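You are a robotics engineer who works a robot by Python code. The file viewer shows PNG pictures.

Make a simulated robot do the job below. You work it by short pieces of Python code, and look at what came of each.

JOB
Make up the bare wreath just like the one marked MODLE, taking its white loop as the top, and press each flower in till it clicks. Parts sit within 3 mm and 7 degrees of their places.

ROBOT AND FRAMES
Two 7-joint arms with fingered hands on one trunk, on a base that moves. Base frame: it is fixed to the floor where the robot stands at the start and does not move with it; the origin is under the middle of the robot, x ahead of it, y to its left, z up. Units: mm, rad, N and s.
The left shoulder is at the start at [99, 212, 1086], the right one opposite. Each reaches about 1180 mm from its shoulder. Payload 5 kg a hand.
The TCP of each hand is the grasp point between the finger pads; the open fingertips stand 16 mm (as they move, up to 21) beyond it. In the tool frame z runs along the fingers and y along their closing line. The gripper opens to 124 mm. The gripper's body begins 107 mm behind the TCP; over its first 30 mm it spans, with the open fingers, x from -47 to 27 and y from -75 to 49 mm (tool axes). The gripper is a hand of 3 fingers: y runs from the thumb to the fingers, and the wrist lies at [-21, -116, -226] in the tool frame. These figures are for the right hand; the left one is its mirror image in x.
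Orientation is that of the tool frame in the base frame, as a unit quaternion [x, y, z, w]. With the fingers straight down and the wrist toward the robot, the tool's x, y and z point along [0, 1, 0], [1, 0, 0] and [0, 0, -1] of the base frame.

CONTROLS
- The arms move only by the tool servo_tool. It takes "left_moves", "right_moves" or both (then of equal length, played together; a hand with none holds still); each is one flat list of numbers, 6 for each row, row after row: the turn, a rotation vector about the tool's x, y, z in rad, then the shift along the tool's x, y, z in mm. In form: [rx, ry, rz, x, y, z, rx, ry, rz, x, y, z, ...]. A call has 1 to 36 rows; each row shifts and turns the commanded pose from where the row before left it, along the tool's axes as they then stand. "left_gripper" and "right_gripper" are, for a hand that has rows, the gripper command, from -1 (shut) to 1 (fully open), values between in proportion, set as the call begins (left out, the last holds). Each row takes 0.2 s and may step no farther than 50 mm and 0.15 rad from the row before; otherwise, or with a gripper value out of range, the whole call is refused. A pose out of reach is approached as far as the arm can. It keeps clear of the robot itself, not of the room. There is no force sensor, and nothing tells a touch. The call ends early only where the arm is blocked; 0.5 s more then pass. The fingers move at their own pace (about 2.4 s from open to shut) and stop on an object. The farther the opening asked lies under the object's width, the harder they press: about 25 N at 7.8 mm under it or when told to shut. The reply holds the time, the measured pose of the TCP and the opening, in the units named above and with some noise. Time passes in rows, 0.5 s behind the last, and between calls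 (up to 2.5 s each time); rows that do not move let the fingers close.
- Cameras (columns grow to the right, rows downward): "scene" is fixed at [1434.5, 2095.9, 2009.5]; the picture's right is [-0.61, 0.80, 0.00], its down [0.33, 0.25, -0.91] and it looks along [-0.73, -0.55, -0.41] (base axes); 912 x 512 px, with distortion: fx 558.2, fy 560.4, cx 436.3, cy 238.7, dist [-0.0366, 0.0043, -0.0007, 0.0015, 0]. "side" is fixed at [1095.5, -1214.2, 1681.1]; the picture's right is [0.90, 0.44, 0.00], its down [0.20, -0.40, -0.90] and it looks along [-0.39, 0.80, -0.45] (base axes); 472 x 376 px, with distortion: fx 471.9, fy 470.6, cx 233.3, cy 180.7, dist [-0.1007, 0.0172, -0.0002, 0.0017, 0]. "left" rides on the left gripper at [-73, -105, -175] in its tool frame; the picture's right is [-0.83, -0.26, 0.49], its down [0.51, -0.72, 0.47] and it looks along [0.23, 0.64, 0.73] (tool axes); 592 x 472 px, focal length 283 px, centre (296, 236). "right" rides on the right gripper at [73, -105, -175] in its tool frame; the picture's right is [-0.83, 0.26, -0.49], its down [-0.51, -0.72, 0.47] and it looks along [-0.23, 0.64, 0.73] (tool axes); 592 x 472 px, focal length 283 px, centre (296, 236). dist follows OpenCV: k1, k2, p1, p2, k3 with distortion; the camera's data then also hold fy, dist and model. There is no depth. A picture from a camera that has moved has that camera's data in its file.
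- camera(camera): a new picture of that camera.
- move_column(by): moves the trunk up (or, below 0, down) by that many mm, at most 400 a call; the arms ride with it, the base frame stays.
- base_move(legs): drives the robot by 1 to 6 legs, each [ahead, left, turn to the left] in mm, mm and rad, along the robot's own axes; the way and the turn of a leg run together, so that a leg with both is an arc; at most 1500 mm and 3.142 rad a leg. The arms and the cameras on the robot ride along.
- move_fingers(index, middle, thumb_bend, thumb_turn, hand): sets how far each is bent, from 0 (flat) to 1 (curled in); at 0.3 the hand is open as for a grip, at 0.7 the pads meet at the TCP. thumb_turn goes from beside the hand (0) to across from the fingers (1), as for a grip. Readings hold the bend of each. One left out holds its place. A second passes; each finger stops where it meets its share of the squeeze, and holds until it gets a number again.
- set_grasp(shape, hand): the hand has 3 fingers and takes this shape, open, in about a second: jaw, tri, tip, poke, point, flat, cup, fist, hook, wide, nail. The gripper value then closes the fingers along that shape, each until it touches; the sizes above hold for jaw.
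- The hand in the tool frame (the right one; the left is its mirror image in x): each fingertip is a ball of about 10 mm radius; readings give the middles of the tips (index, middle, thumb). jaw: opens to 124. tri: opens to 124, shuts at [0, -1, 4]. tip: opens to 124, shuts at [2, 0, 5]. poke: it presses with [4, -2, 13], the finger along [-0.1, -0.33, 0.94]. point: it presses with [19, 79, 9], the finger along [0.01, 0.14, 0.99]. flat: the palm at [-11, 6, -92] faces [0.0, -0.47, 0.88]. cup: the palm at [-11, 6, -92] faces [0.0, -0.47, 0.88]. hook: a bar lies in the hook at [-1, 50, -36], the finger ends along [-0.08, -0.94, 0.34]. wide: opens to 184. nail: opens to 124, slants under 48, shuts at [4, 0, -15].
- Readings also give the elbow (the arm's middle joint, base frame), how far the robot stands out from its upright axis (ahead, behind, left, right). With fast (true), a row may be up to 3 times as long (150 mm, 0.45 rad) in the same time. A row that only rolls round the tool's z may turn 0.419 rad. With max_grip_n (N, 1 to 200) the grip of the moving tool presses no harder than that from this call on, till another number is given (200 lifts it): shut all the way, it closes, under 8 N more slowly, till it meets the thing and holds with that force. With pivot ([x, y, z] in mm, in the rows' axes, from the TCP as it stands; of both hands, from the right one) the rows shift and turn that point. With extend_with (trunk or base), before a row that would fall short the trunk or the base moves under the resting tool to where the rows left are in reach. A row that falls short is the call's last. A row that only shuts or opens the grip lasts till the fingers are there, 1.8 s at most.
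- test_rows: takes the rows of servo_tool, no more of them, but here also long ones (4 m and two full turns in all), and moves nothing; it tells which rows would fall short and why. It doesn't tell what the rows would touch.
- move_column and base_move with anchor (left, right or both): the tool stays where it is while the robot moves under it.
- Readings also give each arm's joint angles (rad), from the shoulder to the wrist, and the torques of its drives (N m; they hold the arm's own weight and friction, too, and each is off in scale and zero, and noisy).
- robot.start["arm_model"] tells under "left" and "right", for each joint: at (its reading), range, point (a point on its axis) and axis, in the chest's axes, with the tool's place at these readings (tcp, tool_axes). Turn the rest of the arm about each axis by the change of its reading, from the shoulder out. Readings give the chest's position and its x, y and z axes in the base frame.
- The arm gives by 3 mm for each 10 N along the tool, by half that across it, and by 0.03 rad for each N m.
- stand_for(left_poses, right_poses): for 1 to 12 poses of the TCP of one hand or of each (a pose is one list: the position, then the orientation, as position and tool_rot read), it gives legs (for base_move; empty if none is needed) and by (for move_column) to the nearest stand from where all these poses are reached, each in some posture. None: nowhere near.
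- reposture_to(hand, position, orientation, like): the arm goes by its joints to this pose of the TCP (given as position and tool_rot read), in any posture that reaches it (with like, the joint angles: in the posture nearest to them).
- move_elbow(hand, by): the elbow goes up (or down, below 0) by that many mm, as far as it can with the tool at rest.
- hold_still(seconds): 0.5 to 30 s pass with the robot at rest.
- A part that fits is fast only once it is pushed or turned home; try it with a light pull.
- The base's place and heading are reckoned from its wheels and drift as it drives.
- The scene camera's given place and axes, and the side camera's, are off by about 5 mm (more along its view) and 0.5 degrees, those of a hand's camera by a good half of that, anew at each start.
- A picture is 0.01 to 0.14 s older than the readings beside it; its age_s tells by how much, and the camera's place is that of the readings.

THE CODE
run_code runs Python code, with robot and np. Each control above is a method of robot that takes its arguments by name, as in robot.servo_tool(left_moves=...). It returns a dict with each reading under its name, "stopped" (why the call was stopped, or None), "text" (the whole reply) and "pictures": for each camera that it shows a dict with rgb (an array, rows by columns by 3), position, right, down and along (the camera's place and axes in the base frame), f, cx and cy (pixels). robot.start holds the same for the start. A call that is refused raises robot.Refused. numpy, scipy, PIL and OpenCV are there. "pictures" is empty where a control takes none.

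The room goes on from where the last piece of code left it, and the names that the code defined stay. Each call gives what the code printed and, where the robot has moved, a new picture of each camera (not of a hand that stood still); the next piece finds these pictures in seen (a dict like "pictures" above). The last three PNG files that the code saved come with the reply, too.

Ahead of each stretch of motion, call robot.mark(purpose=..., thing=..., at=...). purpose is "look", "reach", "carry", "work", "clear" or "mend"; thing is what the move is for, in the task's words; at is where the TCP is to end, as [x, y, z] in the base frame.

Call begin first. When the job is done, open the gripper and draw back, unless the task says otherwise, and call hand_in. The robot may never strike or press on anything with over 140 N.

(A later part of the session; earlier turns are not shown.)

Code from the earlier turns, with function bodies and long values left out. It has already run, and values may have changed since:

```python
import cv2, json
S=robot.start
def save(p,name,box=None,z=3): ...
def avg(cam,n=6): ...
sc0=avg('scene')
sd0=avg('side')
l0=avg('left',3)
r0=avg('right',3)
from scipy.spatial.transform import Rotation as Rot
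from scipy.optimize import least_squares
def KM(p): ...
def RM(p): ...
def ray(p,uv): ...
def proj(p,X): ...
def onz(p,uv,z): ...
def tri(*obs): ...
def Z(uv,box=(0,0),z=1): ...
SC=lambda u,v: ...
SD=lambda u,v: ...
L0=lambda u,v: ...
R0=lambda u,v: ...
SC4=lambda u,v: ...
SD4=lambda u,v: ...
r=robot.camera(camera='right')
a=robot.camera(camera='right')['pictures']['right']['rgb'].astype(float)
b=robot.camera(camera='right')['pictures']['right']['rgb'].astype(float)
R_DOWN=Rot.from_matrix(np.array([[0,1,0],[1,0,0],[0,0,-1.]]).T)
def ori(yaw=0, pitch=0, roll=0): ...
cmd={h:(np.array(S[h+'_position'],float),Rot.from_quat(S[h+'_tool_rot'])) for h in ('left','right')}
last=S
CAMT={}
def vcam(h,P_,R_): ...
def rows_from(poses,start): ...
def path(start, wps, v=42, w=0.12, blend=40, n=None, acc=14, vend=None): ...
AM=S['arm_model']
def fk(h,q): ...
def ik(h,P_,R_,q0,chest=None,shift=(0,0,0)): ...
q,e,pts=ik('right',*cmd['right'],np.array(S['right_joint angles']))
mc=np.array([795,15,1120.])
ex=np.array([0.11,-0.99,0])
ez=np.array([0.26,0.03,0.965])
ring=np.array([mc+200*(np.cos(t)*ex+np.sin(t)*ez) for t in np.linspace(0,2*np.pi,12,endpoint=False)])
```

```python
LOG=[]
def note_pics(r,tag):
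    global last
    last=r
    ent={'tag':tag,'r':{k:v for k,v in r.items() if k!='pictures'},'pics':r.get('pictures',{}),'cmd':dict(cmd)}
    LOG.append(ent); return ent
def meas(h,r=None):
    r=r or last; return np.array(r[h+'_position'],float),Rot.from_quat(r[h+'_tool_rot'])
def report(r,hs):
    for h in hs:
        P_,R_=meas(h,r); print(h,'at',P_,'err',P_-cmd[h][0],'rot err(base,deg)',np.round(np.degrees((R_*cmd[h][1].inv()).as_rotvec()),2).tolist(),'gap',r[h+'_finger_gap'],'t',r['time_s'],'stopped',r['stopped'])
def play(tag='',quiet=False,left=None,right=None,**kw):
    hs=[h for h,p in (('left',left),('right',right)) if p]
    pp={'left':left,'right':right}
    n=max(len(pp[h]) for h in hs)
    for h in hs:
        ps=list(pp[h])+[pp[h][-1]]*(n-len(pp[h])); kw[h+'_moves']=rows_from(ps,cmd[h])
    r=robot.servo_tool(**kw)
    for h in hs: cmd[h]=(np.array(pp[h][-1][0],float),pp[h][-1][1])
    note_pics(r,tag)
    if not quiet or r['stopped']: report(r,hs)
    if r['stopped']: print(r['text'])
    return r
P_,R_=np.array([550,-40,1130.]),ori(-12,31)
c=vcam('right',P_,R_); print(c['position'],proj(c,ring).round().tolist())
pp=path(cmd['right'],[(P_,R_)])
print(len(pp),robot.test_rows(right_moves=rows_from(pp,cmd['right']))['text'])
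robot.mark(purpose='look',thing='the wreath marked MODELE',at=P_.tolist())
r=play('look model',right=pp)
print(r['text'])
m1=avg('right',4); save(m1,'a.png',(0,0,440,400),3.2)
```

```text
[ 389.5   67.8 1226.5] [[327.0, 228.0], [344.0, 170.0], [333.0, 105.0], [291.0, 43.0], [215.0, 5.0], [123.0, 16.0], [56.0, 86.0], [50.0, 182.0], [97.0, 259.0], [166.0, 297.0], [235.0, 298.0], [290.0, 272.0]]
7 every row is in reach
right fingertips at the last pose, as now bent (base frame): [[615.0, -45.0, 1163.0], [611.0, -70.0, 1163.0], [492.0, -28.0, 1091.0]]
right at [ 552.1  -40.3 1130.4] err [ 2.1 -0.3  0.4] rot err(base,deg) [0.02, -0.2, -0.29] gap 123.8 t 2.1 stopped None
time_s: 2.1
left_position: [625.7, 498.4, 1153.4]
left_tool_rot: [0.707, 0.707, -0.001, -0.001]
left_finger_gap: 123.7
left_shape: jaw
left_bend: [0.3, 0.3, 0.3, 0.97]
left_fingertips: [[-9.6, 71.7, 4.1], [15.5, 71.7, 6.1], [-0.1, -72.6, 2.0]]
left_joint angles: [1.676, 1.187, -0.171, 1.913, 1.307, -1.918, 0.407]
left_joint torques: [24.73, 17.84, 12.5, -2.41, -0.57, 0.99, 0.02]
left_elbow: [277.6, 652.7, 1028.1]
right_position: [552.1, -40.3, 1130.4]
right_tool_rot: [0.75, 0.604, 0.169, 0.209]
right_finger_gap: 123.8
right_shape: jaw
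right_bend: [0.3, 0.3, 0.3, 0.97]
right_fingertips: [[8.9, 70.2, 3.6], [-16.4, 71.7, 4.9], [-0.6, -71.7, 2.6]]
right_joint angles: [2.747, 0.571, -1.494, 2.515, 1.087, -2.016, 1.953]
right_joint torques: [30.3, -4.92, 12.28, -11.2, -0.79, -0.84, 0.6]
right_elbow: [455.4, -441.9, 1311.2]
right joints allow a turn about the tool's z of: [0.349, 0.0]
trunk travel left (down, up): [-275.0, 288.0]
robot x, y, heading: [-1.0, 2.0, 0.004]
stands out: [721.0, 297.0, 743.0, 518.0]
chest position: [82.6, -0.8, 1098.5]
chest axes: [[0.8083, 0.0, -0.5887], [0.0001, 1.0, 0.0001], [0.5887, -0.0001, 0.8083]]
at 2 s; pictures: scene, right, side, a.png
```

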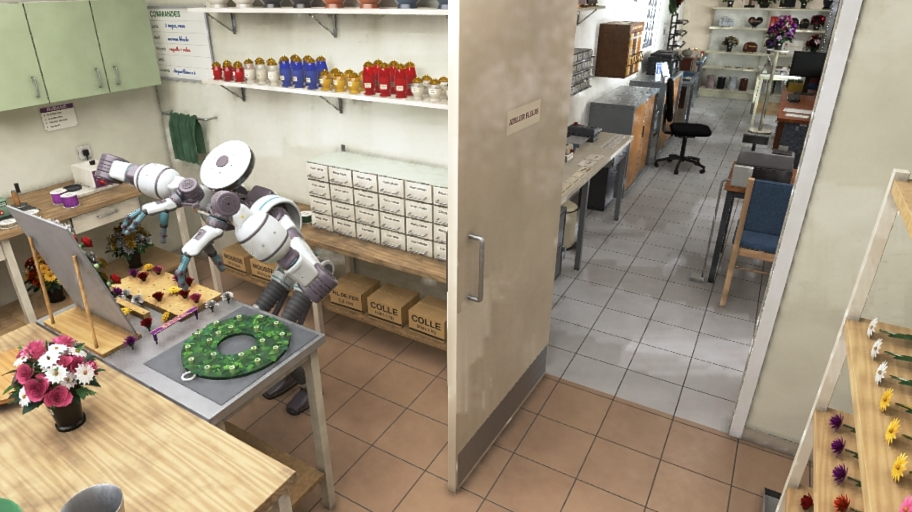

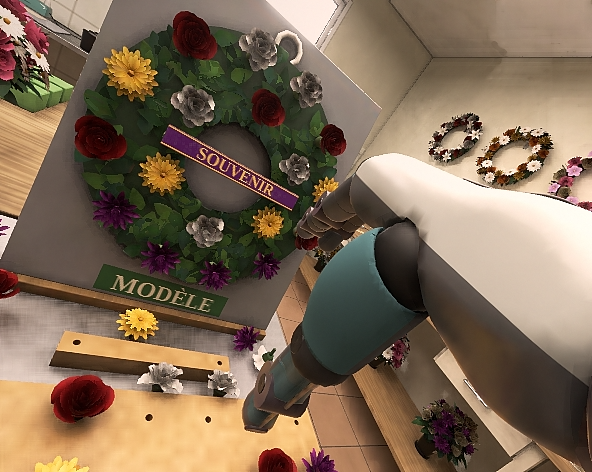

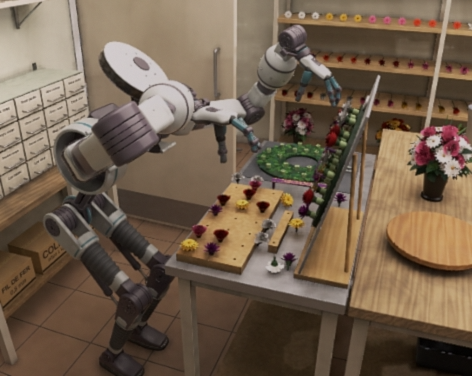

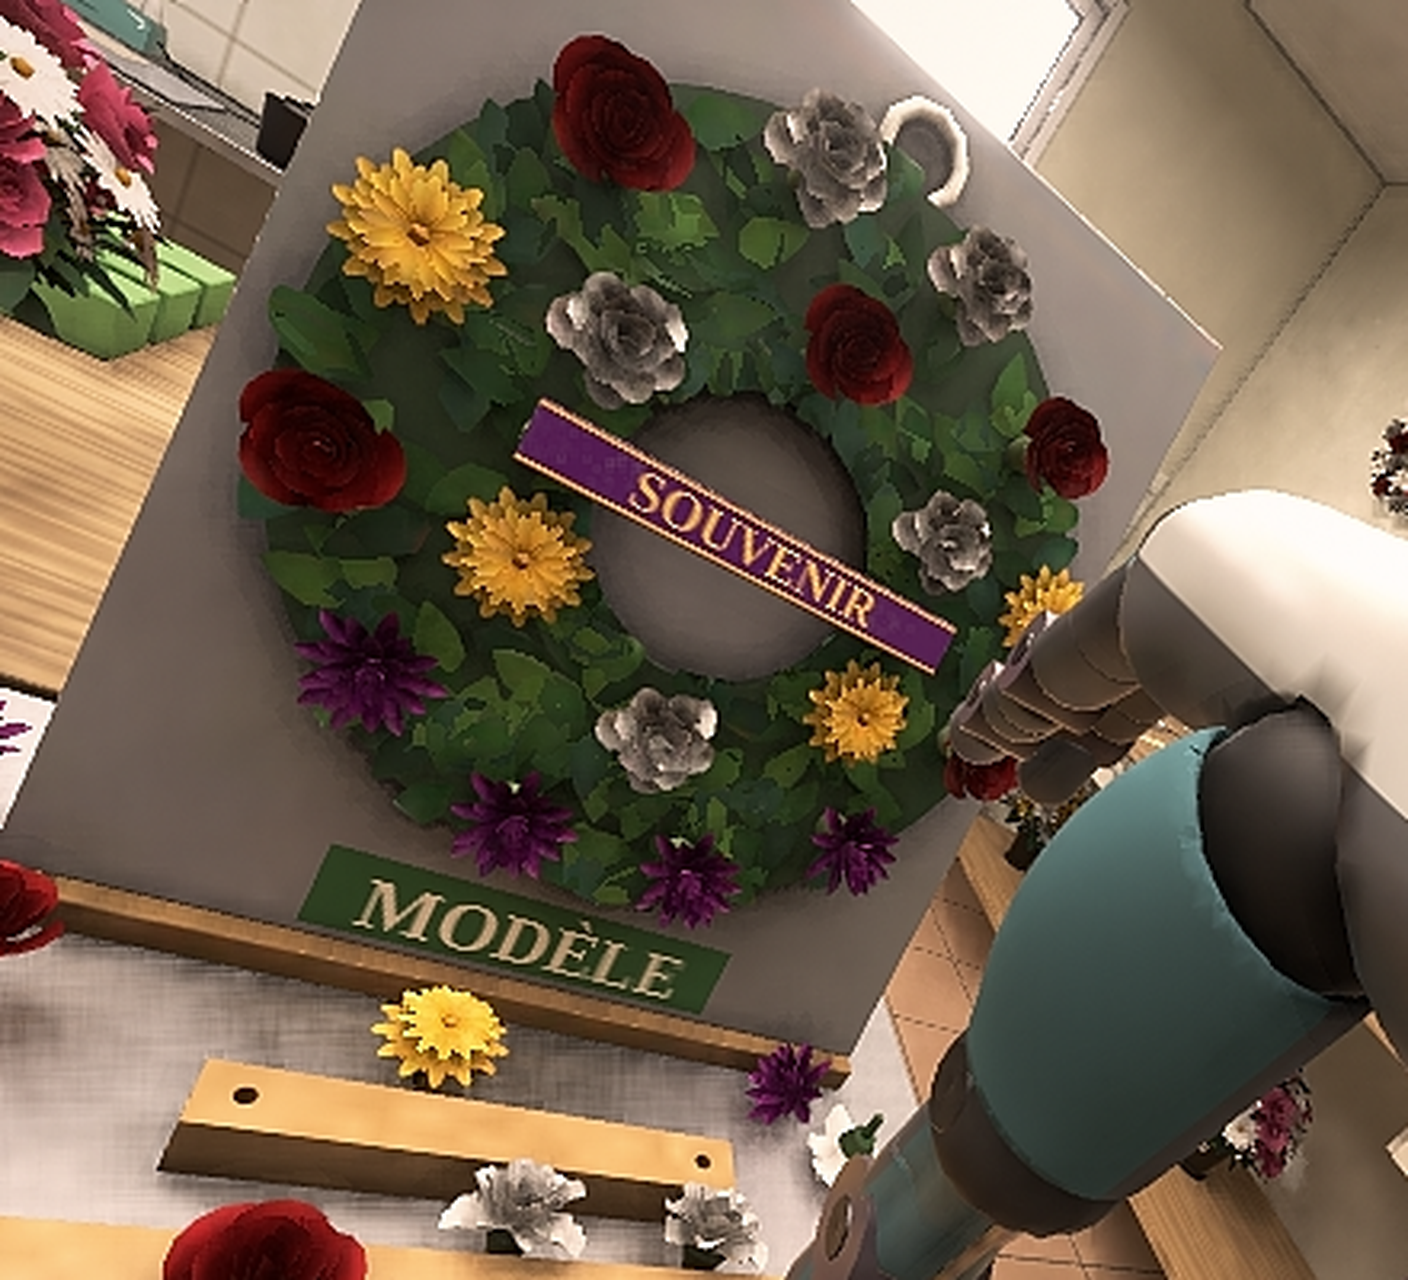

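```python
sc1=avg('scene',8); sd1=avg('side',8)
save(sd1,'a.png',(160,130,380,300),6)
save(sc1,'b.png',(20,230,200,370),8)
save(sc1,'c.png',(170,260,340,400),8)
```

```text
at 2 s; pictures: a.png, b.png, c.png
```

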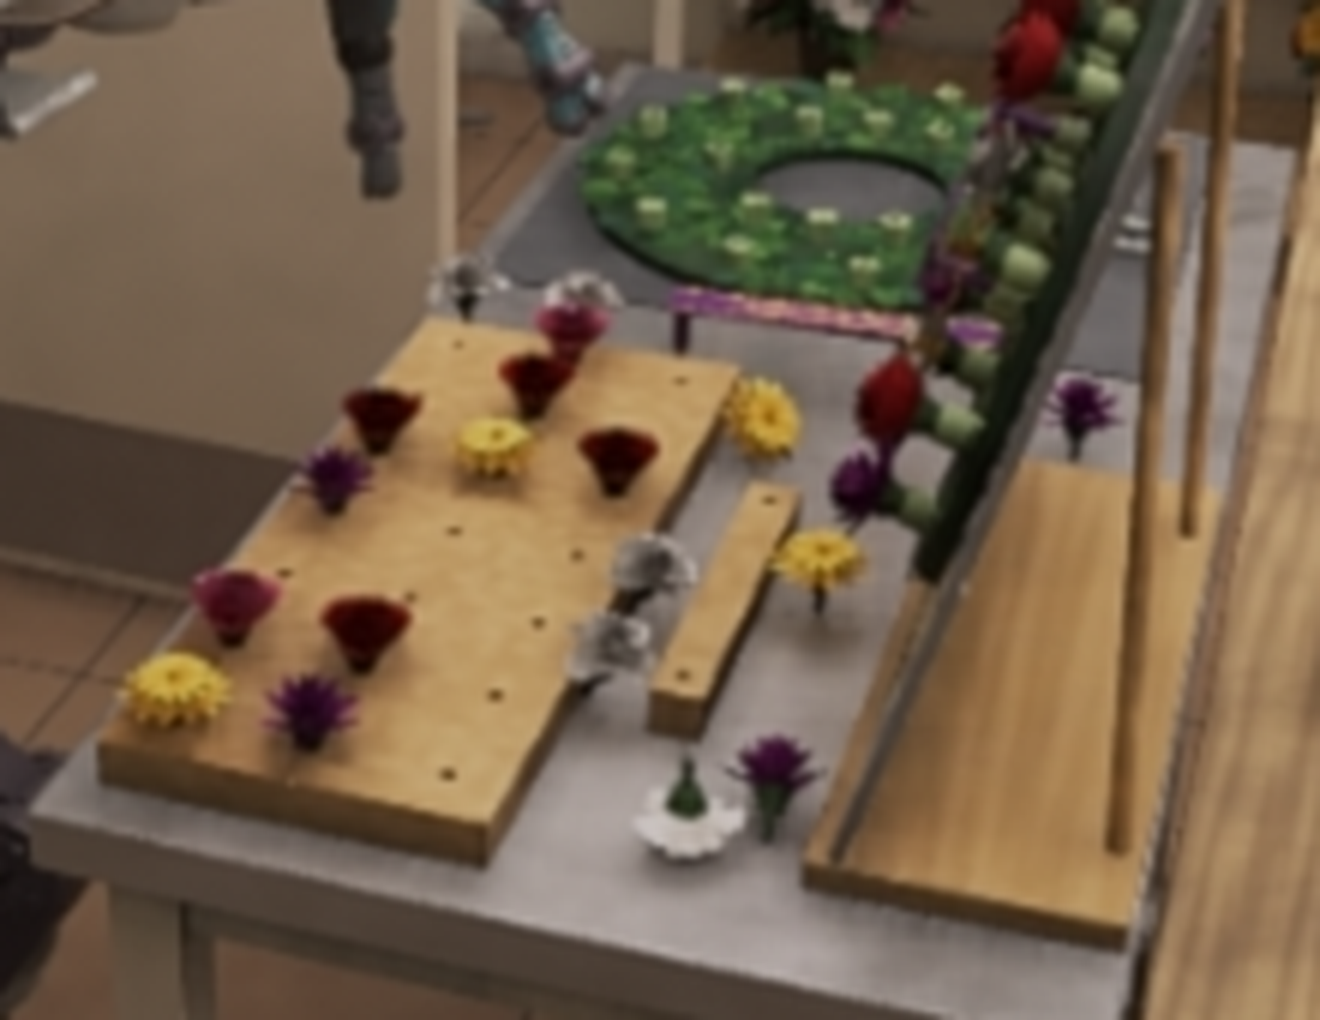

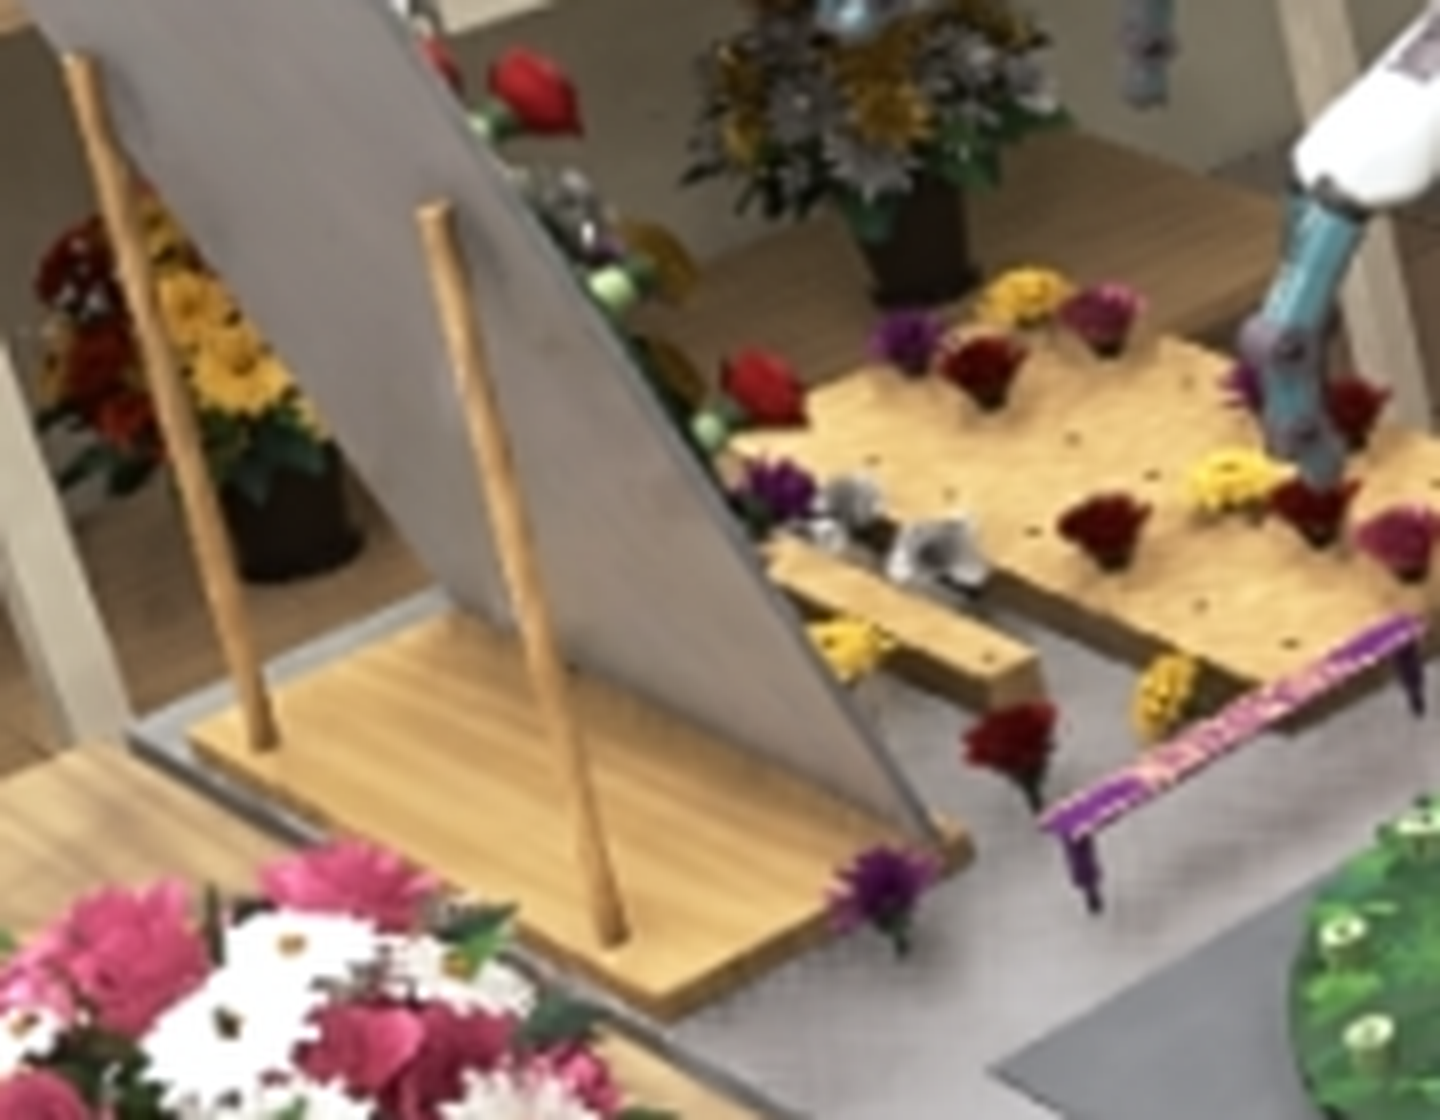

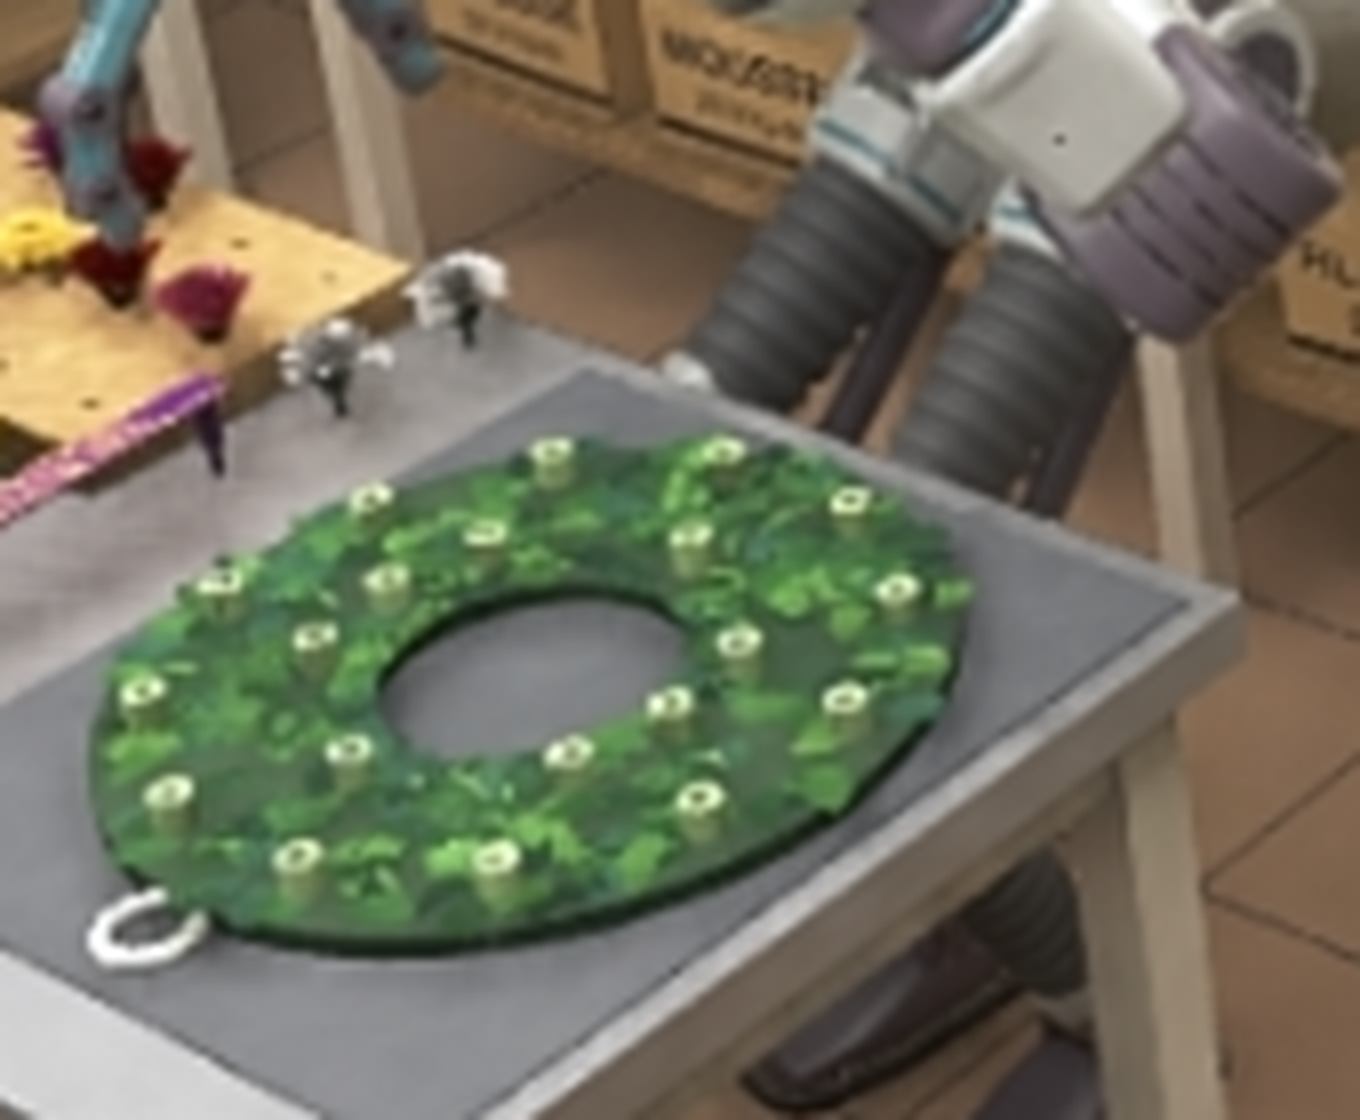

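```python
# socket centres in the scene picture (8x crop)
SC8=lambda u,v:Z((u,v),(170,260),8)
so={'O1':(170,792),'O2':(143,690),'O3':(222,581),'O4':(371,497),'O5':(553,452),'O6':(724,452),'O7':(850,501),'O8':(898,589),'O9':(845,698),'O10':(700,796),'O11':(497,857),'O12':(298,856),
    'I1':(350,749),'I2':(316,636),'I3':(387,579),'I4':(486,534),'I5':(690,538),'I6':(739,641),'I7':(670,702),'I8':(569,752)}
SK={k:onz(sc1,SC8(*v),884) for k,v in so.items()}
C=np.mean([SK['O%d'%i] for i in range(1,13)],0);print(C)
for k,v in SK.items():
    d=v-C; print(k,v,np.hypot(d[0],d[1]).round(1),np.degrees(np.arctan2(d[1],d[0])).round(1))
print('loop',onz(sc1,SC8(147,928),865)-C)
M1=lambda u,v:(m1,Z((u,v),(0,0),3.2))
print('yellow std',tri(R0(334,681),M1(449,1020),SD(822,551)))
print('purple r',tri(R0(628,768),M1(788,1082),SD(776,762)))
print('white',tri(R0(668,836),M1(856,1140),SD(686,798)))
print('greyA',tri(R0(335,860),M1(518,1205),SD(653,565)))
print('greyB',tri(R0(490,903),M1(716,1220),SD(612,647)))
for nm,a,b in [('P8',(212,408),(370,675)),('P7',(362,553),(513,827)),('P6',(522,622),(688,882)),('P5',(683,628),(852,852)),('R9',(80,180),(320,445)),('Y',(315,322),(518,562)),('G',(487,507),(655,740)),('Y',(693,509),(861,719)),('R2',(1032,213),(1068,447)),('R0',(700,46),(858,345))]:
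    print('model',nm,tri(R0(*a),M1(*b)))
```

```text
[562.4 537.6 884. ]
O1 [721.5 515.1 884. ] 160.7 -8.0
O2 [688.6 438.3 884. ] 160.6 -38.2
O3 [620.5 388.8 884. ] 159.7 -68.7
O4 [538.8 380.5 884. ] 158.8 -98.6
O5 [463.1 414.4 884. ] 158.2 -128.9
O6 [413.2 478.7 884. ] 160.4 -158.5
O7 [403.4 560.4 884. ] 160.7 171.8
O8 [436.  636.2 884. ] 160.4 142.0
O9 [503.6 685.2 884. ] 158.9 111.7
O10 [585.3 693.8 884. ] 158.0 81.7
O11 [662.3 662.3 884. ] 159.8 51.3
O12 [712.6 596.9 884. ] 161.5 21.6
I1 [657.2 548.2 884. ] 95.4 6.4
I2 [618.6 461.4 884. ] 94.7 -53.6
I3 [573.3 446.6 884. ] 91.6 -83.2
I4 [523.9 450.2 884. ] 95.4 -113.8
I5 [468.2 527.4 884. ] 94.8 -173.8
I6 [505.2 613.2 884. ] 94.9 127.1
I7 [552.1 627.6 884. ] 90.6 96.6
I8 [600.7 624.  884. ] 94.5 66.1
loop [203.4  27.9 -19. ]
yellow std (array([718.1,  27.9, 899.3]), array([2.5, 3.3, 4.6]))
purple r (array([ 755.6, -149.3,  887.2]), array([2.1, 2.6, 2.5]))
white (array([ 728. , -191.4,  885.8]), array([1.8, 3.6, 4.1]))
greyA (array([641.5, -20.6, 895.6]), array([3.1, 4.7, 4.5]))
greyB (array([ 652.2, -102.1,  895.9]), array([1. , 3.7, 4.1]))
model P8 (array([ 758.2,  116. , 1020.4]), array([0.1, 0.1]))
model P7 (array([753.6,  42.4, 980.7]), array([0.8, 0.8]))
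model P6 (array([762.4, -39.9, 980.6]), array([1.1, 1.1]))
model P5 (array([ 781.9, -111.1, 1020.7]), array([1.2, 1.2]))
model R9 (array([ 762.8,  159.3, 1095.1]), array([0.4, 0.4]))
model Y (array([ 774.2,   86.8, 1084. ]), array([1.1, 1.1]))
model G (array([ 776.2,    3.6, 1035.2]), array([2.6, 2.6]))
model Y (array([ 796.3,  -78. , 1083.8]), array([0.5, 0.5]))
model R2 (array([ 833.4, -104.5, 1246.2]), array([1.1, 1.1]))
model R0 (array([ 818. ,    8.7, 1227.3]), array([1.1, 1.1]))
at 2 s; pictures: none, as the robot has not moved
```

```python
q0=np.array(S['right_joint angles']); rg=np.array(AM['right']['range'])
def best_ik(h,P_,R_,shift,q0):
    q,e,pts=ik(h,P_,R_,q0,shift=shift); rg=np.array(AM[h]['range'])
    return q,e,pts,np.minimum(q-rg[:,0],rg[:,1]-q).min()
for sh in [(0,250,0),(0,250,120),(0,350,120)]:
    print('shift',sh)
    for P_ in [(430,-250,915),(765,-235,905),(720,0,905),(430,100,915),(400,250,905),(800,250,905),(400,520,925),(730,560,925),(580,710,925),(560,380,925)]:
        s=''
        for yaw in (-90,-60,-30,0,30,60,90,120):
            q,e,pts,mg=best_ik('right',np.array(P_,float),ori(yaw),sh,np.array([1.5,0.6,-0.8,1.5,1.0,-1.4,0.8]))
            s+=' %4d:%s'%(yaw,('%.2f/%4d'%(mg,pts[3][2]) if e<2 else '   --    '))
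        print(P_,s)
```

```text
shift (0, 250, 0)
(430, -250, 915)   -90:   --      -60:   --      -30:   --        0:0.02/ 761   30:0.02/ 767   60:0.35/1114   90:0.46/1122  120:0.28/1118
(765, -235, 905)   -90:0.02/1106  -60:0.04/ 956  -30:0.40/ 976    0:0.69/ 990   30:0.65/ 961   60:0.36/ 933   90:0.05/ 942  120:0.02/1051
(720, 0, 905)   -90:0.02/1191  -60:0.02/1104  -30:0.02/ 931    0:0.37/ 936   30:0.48/ 938   60:0.50/ 910   90:0.23/ 891  120:0.02/ 922
(430, 100, 915)   -90:   --      -60:   --      -30:   --        0:   --       30:   --       60:   --       90:0.02/ 880  120:0.13/ 828
(400, 250, 905)   -90:   --      -60:   --      -30:   --        0:   --       30:   --       60:   --       90:   --      120:0.11/ 839
(800, 250, 905)   -90:0.02/1194  -60:0.02/1132  -30:0.02/ 994    0:0.23/ 930   30:0.50/ 929   60:0.55/ 920   90:0.37/ 915  120:0.10/ 931
(400, 520, 925)   -90:   --      -60:0.02/1375  -30:0.02/1222    0:0.02/1149   30:0.02/ 994   60:0.25/ 926   90:0.34/ 914  120:0.38/ 886
(730, 560, 925)   -90:   --      -60:0.02/1167  -30:0.02/1078    0:0.13/ 976   30:0.36/ 967   60:0.40/ 960   90:0.33/ 954  120:0.21/ 972
(580, 710, 925)   -90:   --      -60:   --      -30:   --        0:0.02/1156   30:0.06/ 977   60:0.14/ 969   90:0.12/ 959  120:0.02/ 966
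(560, 380, 925)   -90:   --      -60:0.02/1231  -30:0.02/1175    0:0.02/1043   30:0.14/ 919   60:0.32/ 915   90:0.45/ 895  120:0.25/ 876
shift (0, 250, 120)
(430, -250, 915)   -90:0.02/1228  -60:   --      -30:   --        0:0.07/ 813   30:0.10/ 817   60:0.02/ 849   90:0.46/1246  120:0.49/1234
(765, -235, 905)   -90:0.02/1108  -60:0.20/1034  -30:0.59/1066    0:0.71/1091   30:0.87/1057   60:0.52/1012   90:0.19/1018  120:0.02/1075
(720, 0, 905)   -90:0.02/1203  -60:0.02/1106  -30:0.17/ 987    0:0.40/1013   30:0.49/1029   60:0.64/ 999   90:0.39/ 972  120:0.08/ 975
(430, 100, 915)   -90:   --      -60:   --      -30:   --        0:   --       30:   --       60:   --       90:0.02/1033  120:0.14/ 953
(400, 250, 905)   -90:   --      -60:   --      -30:   --        0:   --       30:   --       60:   --       90:   --      120:0.12/ 927
(800, 250, 905)   -90:   --      -60:0.02/1139  -30:0.05/ 981    0:0.37/ 983   30:0.65/ 990   60:0.71/ 988   90:0.50/ 981  120:0.21/ 998
(400, 520, 925)   -90:   --      -60:   --      -30:0.02/1235    0:0.02/1159   30:0.02/ 959   60:0.25/ 950   90:0.34/ 959  120:0.47/ 945
(730, 560, 925)   -90:   --      -60:0.02/1181  -30:0.02/1071    0:0.24/1018   30:0.39/1013   60:0.43/1014   90:0.37/1011  120:0.24/1030
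(580, 710, 925)   -90:   --      -60:   --      -30:   --        0:0.02/1138   30:0.10/1016   60:0.18/1015   90:0.16/1012  120:0.06/1017
(560, 380, 925)   -90:0.02/1484  -60:0.02/1243  -30:0.02/1189    0:0.02/1027   30:0.26/ 953   60:0.32/ 966   90:0.45/ 960  120:0.38/ 943
shift (0, 350, 120)
(430, -250, 915)   -90:0.15/1275  -60:0.02/ 832  -30:0.15/ 819    0:0.20/ 823   30:0.06/ 833   60:0.02/ 885   90:0.60/1243  120:0.37/1238
(765, -235, 905)   -90:0.02/1039  -60:0.37/1065  -30:0.76/1101    0:0.87/1115   30:0.80/1051   60:0.44/1028   90:0.12/1049  120:0.02/1128
(720, 0, 905)   -90:0.02/1179  -60:0.02/1042  -30:0.34/1024    0:0.45/1060   30:0.57/1064   60:0.66/1006   90:0.31/ 983  120:0.02/ 995
(430, 100, 915)   -90:   --      -60:   --      -30:   --        0:   --       30:   --       60:   --       90:0.09/1180  120:0.17/ 931
(400, 250, 905)   -90:   --      -60:   --      -30:   --        0:   --       30:   --       60:   --       90:   --      120:0.08/ 948
(800, 250, 905)   -90:0.02/1201  -60:0.02/1119  -30:0.11/ 979    0:0.44/ 986   30:0.68/ 996   60:0.69/ 988   90:0.44/ 980  120:0.15/ 996
(400, 520, 925)   -90:   --      -60:   --      -30:0.02/1242    0:0.02/1170   30:0.02/ 959   60:0.06/ 939   90:0.16/ 950  120:0.31/ 933
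(730, 560, 925)   -90:0.02/1234  -60:0.02/1194  -30:0.02/1085    0:0.20/ 996   30:0.50/ 996   60:0.62/ 999   90:0.55/ 992  120:0.34/1002
(580, 710, 925)   -90:   --      -60:   --      -30:0.02/1162    0:0.02/ 997   30:0.30/ 989   60:0.37/ 993   90:0.36/ 990  120:0.26/ 985
(560, 380, 925)   -90:   --      -60:0.02/1243  -30:0.02/1179    0:0.02/ 990   30:0.14/ 957   60:0.22/ 972   90:0.36/ 958  120:0.33/ 937
at 2 s; pictures: none, as the robot has not moved
```

```python
save(sc1,'a.png',(200,120,480,460),4)
save(sd1,'b.png',(0,40,240,376),4)
def ikm(h,P_,R_,shift,seeds=None):
    rg=np.array(AM[h]['range']);mid=rg.mean(1)
    r=last;cp=np.array(r['chest position'])+np.array(shift);CA=np.array(r['chest axes']).T
    def res(q):
        p,M,pts=fk(h,q); mg=np.minimum(q-rg[:,0],rg[:,1]-q); ez=(cp+CA@pts[3])[2]
        return np.r_[(cp+CA@p-P_),300*Rot.from_matrix((CA@M).T@R_.as_matrix()).as_rotvec(),3*np.maximum(0.5-mg,0),0.01*max(1060-ez,0)]
    best=None
    for q0 in seeds or [[1.5,0.6,-0.8,1.5,1.0,-1.4,0.8]]:
        s=least_squares(res,np.array(q0),bounds=(rg[:,0]+.02,rg[:,1]-.02),max_nfev=60)
        if best is None or s.cost<best.cost: best=s
    q=best.x
    return q,np.linalg.norm(best.fun[:6]),cp+fk(h,q)[2]@CA.T,np.minimum(q-rg[:,0],rg[:,1]-q).min()
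for sh in [(-150,300,60),(-220,300,60)]:
    print('shift',sh)
    for P_ in [(450,-240,915),(755,-150,905),(720,28,905),(430,100,915),(400,250,905),(800,250,905),(403,560,925),(720,560,925),(585,695,925),(540,380,925)]:
        s=''
        for yaw in (-60,-30,0,30,60,90,120):
            q,e,pts,mg=ikm('right',np.array(P_,float),ori(yaw),sh)
            s+=' %4d:%s'%(yaw,('%.2f/%4d'%(mg,pts[3][2]) if e<2 else '   --    '))
        print(P_,s)
```

```text
shift (-150, 300, 60)
(450, -240, 915)   -60:0.33/1136  -30:0.32/1059    0:0.41/1059   30:0.56/1060   60:0.65/1060   90:0.47/1114  120:0.30/1176
(755, -150, 905)   -60:0.37/1099  -30:0.61/1056    0:0.85/1054   30:0.87/1059   60:0.61/1059   90:0.44/1156  120:   --    
(720, 28, 905)   -60:0.42/1220  -30:0.48/1095    0:0.73/1059   30:0.90/1060   60:0.80/1059   90:0.54/1078  120:0.39/1177
(430, 100, 915)   -60:0.15/1290  -30:0.05/1234    0:0.03/1092   30:0.10/1065   60:0.24/1062   90:0.39/1059  120:0.50/1060
(400, 250, 905)   -60:0.14/1336  -30:0.10/1301    0:0.02/1175   30:0.04/1059   60:0.15/1059   90:0.29/1059  120:0.44/1059
(800, 250, 905)   -60:0.24/1144  -30:0.38/1073    0:0.66/1059   30:0.88/1059   60:0.84/1059   90:0.58/1080  120:   --    
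(403, 560, 925)   -60:0.13/1332  -30:0.24/1311    0:0.38/1273   30:0.46/1126   60:0.49/1059   90:0.61/1059  120:0.58/1071
(720, 560, 925)   -60:0.02/1190  -30:0.23/1194    0:0.38/1149   30:0.47/1123   60:0.48/1120   90:0.38/1142  120:   --    
(585, 695, 925)   -60:   --      -30:   --        0:0.16/1158   30:0.28/1149   60:0.33/1149   90:0.29/1149  120:0.14/1149
(540, 380, 925)   -60:0.33/1335  -30:0.42/1294    0:0.48/1189   30:0.48/1059   60:0.58/1059   90:0.74/1059  120:0.58/1059
shift (-220, 300, 60)
(450, -240, 915)   -60:0.39/1150  -30:0.47/1065    0:0.56/1060   30:0.71/1060   60:0.64/1059   90:0.50/1139  120:0.31/1200
(755, -150, 905)   -60:0.39/1069  -30:0.65/1053    0:0.84/1045   30:0.83/1059   60:0.50/1082   90:   --      120:   --    
(720, 28, 905)   -60:0.26/1108  -30:0.49/1062    0:0.78/1059   30:0.90/1059   60:0.74/1060   90:0.50/1110  120:   --    
(430, 100, 915)   -60:0.29/1287  -30:0.22/1229    0:0.20/1062   30:0.27/1060   60:0.41/1059   90:0.58/1059  120:0.50/1086
(400, 250, 905)   -60:0.30/1325  -30:0.25/1283    0:0.18/1140   30:0.21/1059   60:0.32/1059   90:0.48/1059  120:0.62/1059
(800, 250, 905)   -60:0.40/1155  -30:0.48/1069    0:0.73/1059   30:0.75/1059   60:0.63/1060   90:   --      120:   --    
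(403, 560, 925)   -60:0.15/1315  -30:0.27/1297    0:0.43/1244   30:0.50/1076   60:0.62/1059   90:0.62/1060  120:0.55/1074
(720, 560, 925)   -60:   --      -30:0.11/1151    0:0.29/1137   30:0.37/1124   60:0.34/1127   90:   --      120:   --    
(585, 695, 925)   -60:   --      -30:   --        0:0.12/1149   30:0.24/1149   60:0.27/1149   90:0.18/1149  120:   --    
(540, 380, 925)   -60:0.36/1318  -30:0.46/1275    0:0.50/1142   30:0.66/1059   60:0.77/1059   90:0.77/1059  120:0.54/1077
at 2 s; pictures: a.png, b.png
```

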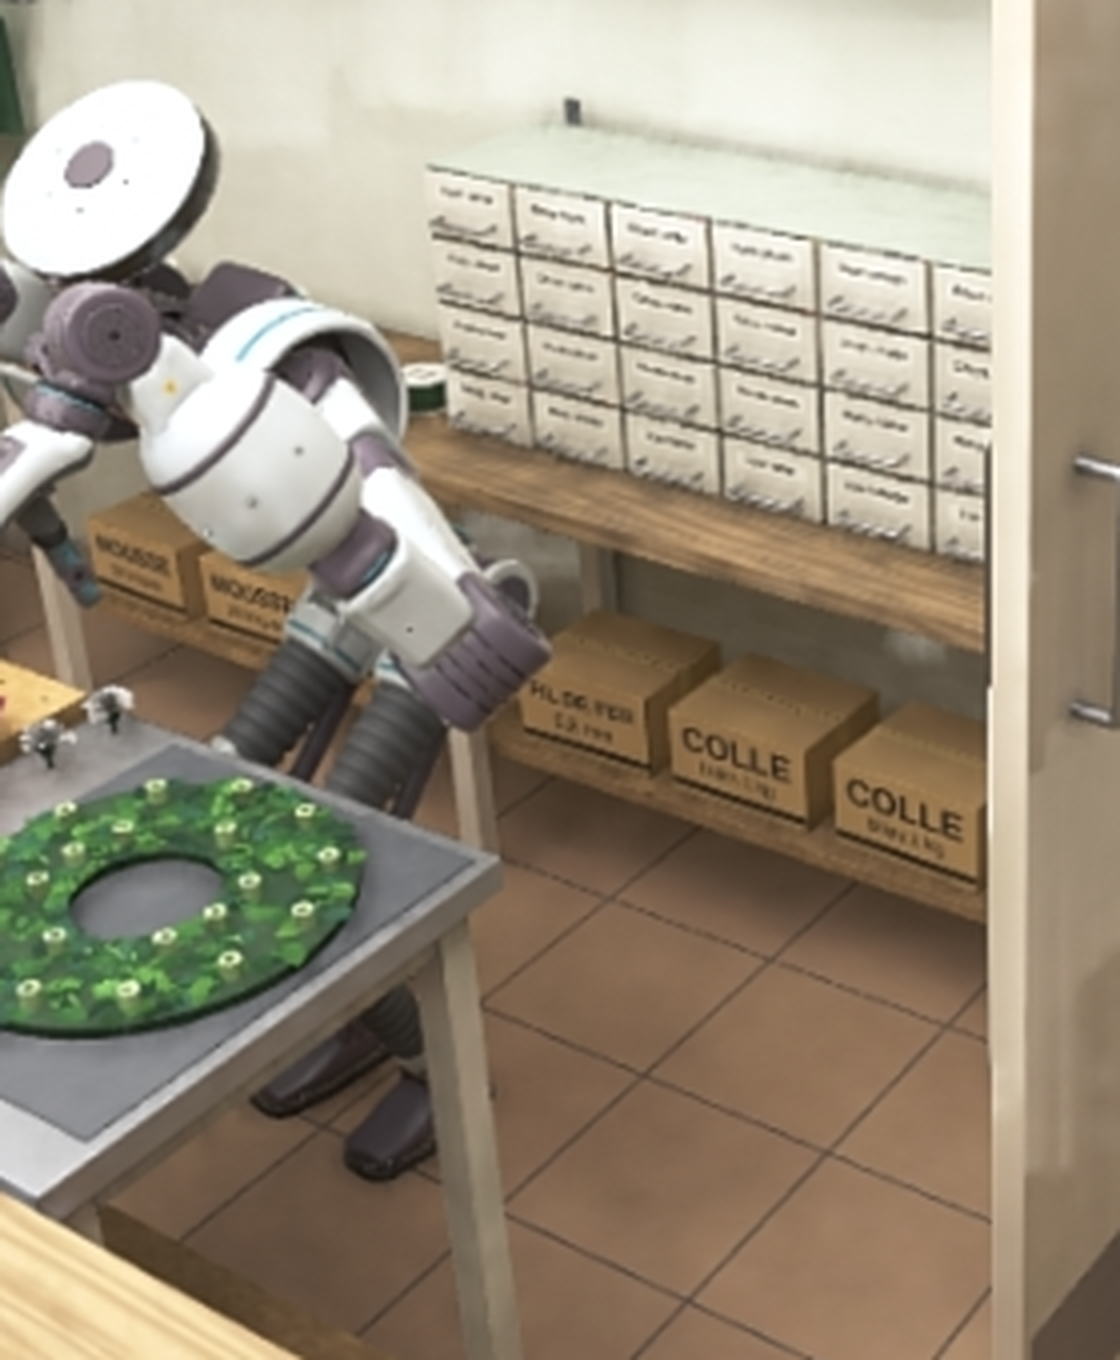

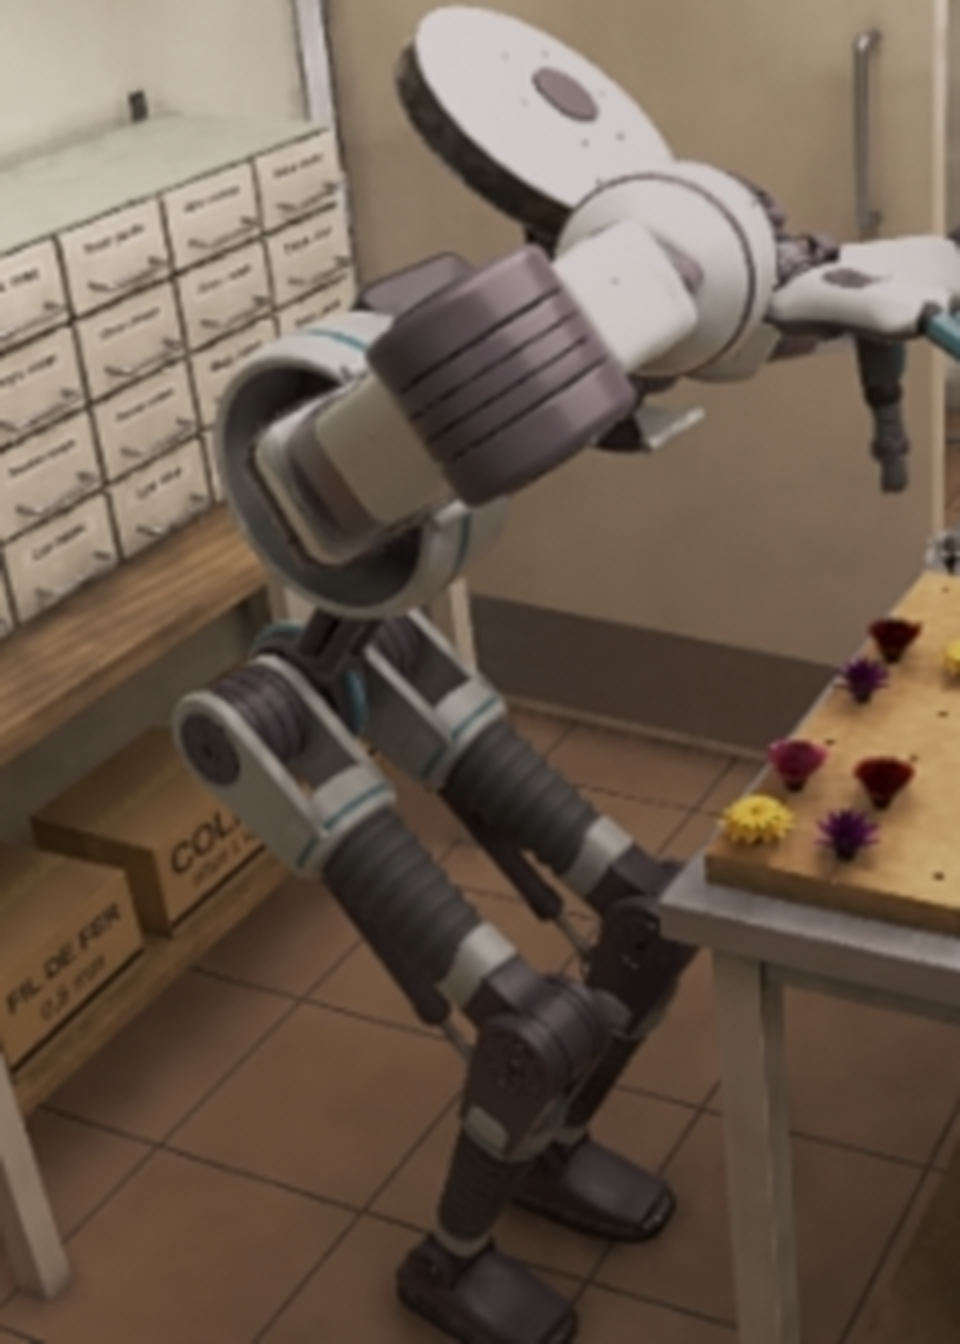

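```python
print('bench leg',onz(sd1,Z((55,1292),(0,40),4),0))
print('bench leg2',onz(sd1,Z((470,690),(0,40),4),0))
print('door',onz(sc1,(453,490),0),onz(sc1,(546,373),0))
for z in (850,900):
  print('bench edge',onz(sd1,Z((0,725),(0,40),4),z),onz(sd1,Z((250,555),(0,40),4),z),onz(sc1,Z((980,620),(200,120),4),z),onz(sc1,Z((450,480),(200,120),4),z))
print('table corners',onz(sc1,Z((500,858),(200,120),4),857),onz(sc1,Z((40,1198),(200,120),4),857),onz(sd1,Z((660,895),(0,40),4),857))
```

```text
bench leg [-469.  -317.2    0. ]
bench leg2 [-904.5 1006.2    0. ]
door [ -21.2 1076.8    0. ] [-1011.6  1020.5    -0. ]
bench edge [-224.5 -349.6  850. ] [-268.    -0.3  850. ] [-330.4  795.5  850. ] [-225.1   38.9  850. ]
bench edge [-145.1 -401.6  900. ] [-186.   -73.3  900. ] [-254.3  851.6  900. ] [-153.6  127.6  900. ]
table corners [319.6 730.6 857. ] [832.6 793.8 857. ] [ 427.9 -301.2  857. ]
at 2 s; pictures: none, as the robot has not moved
```

```python
robot.mark(purpose='reach',thing='SOUVENIR ribbon and flowers (stand between rack and wreath)',at=[422,250,1130])
r=robot.base_move(legs=[[-130,290,0]])
for h in cmd: cmd[h]=meas(h,r)
note_pics(r,'base'); print(r['text'])
l2=avg('left',4); r2=avg('right',4)
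save(l2,'a.png',None,2.4); save(r2,'b.png',None,2.4)
```

```text
time_s: 5.7
left_position: [492.4, 795.2, 1154.3]
left_tool_rot: [0.706, 0.709, 0.0, 0.0]
left_finger_gap: 123.7
left_shape: jaw
left_bend: [0.3, 0.3, 0.3, 0.97]
left_fingertips: [[-9.6, 71.7, 4.1], [15.5, 71.7, 6.1], [-0.1, -72.6, 2.0]]
left_joint angles: [1.676, 1.187, -0.171, 1.913, 1.307, -1.918, 0.407]
left_joint torques: [23.62, 18.12, 12.66, -2.02, -0.51, 1.18, 0.05]
left_elbow: [143.5, 948.6, 1026.4]
right_position: [421.6, 254.9, 1130.7]
right_tool_rot: [0.749, 0.607, 0.168, 0.208]
right_finger_gap: 123.8
right_shape: jaw
right_bend: [0.3, 0.3, 0.3, 0.97]
right_fingertips: [[8.9, 70.2, 3.6], [-16.4, 71.7, 4.9], [-0.6, -71.7, 2.6]]
right_joint angles: [2.747, 0.569, -1.492, 2.513, 1.089, -2.016, 1.953]
right_joint torques: [30.24, -5.87, 12.11, -11.49, -0.83, -1.24, 0.68]
right_elbow: [328.3, -144.0, 1309.0]
trunk travel left (down, up): [-277.0, 286.0]
robot x, y, heading: [-132.0, 292.1, 0.001]
stands out: [720.0, 297.0, 744.0, 517.0]
chest position: [-47.9, 294.2, 1099.6]
chest axes: [[0.8088, 0.0022, -0.5881], [-0.0029, 1.0, -0.0003], [0.5881, 0.002, 0.8088]]
at 6 s; pictures: scene, right, left, side, a.png, b.png
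```

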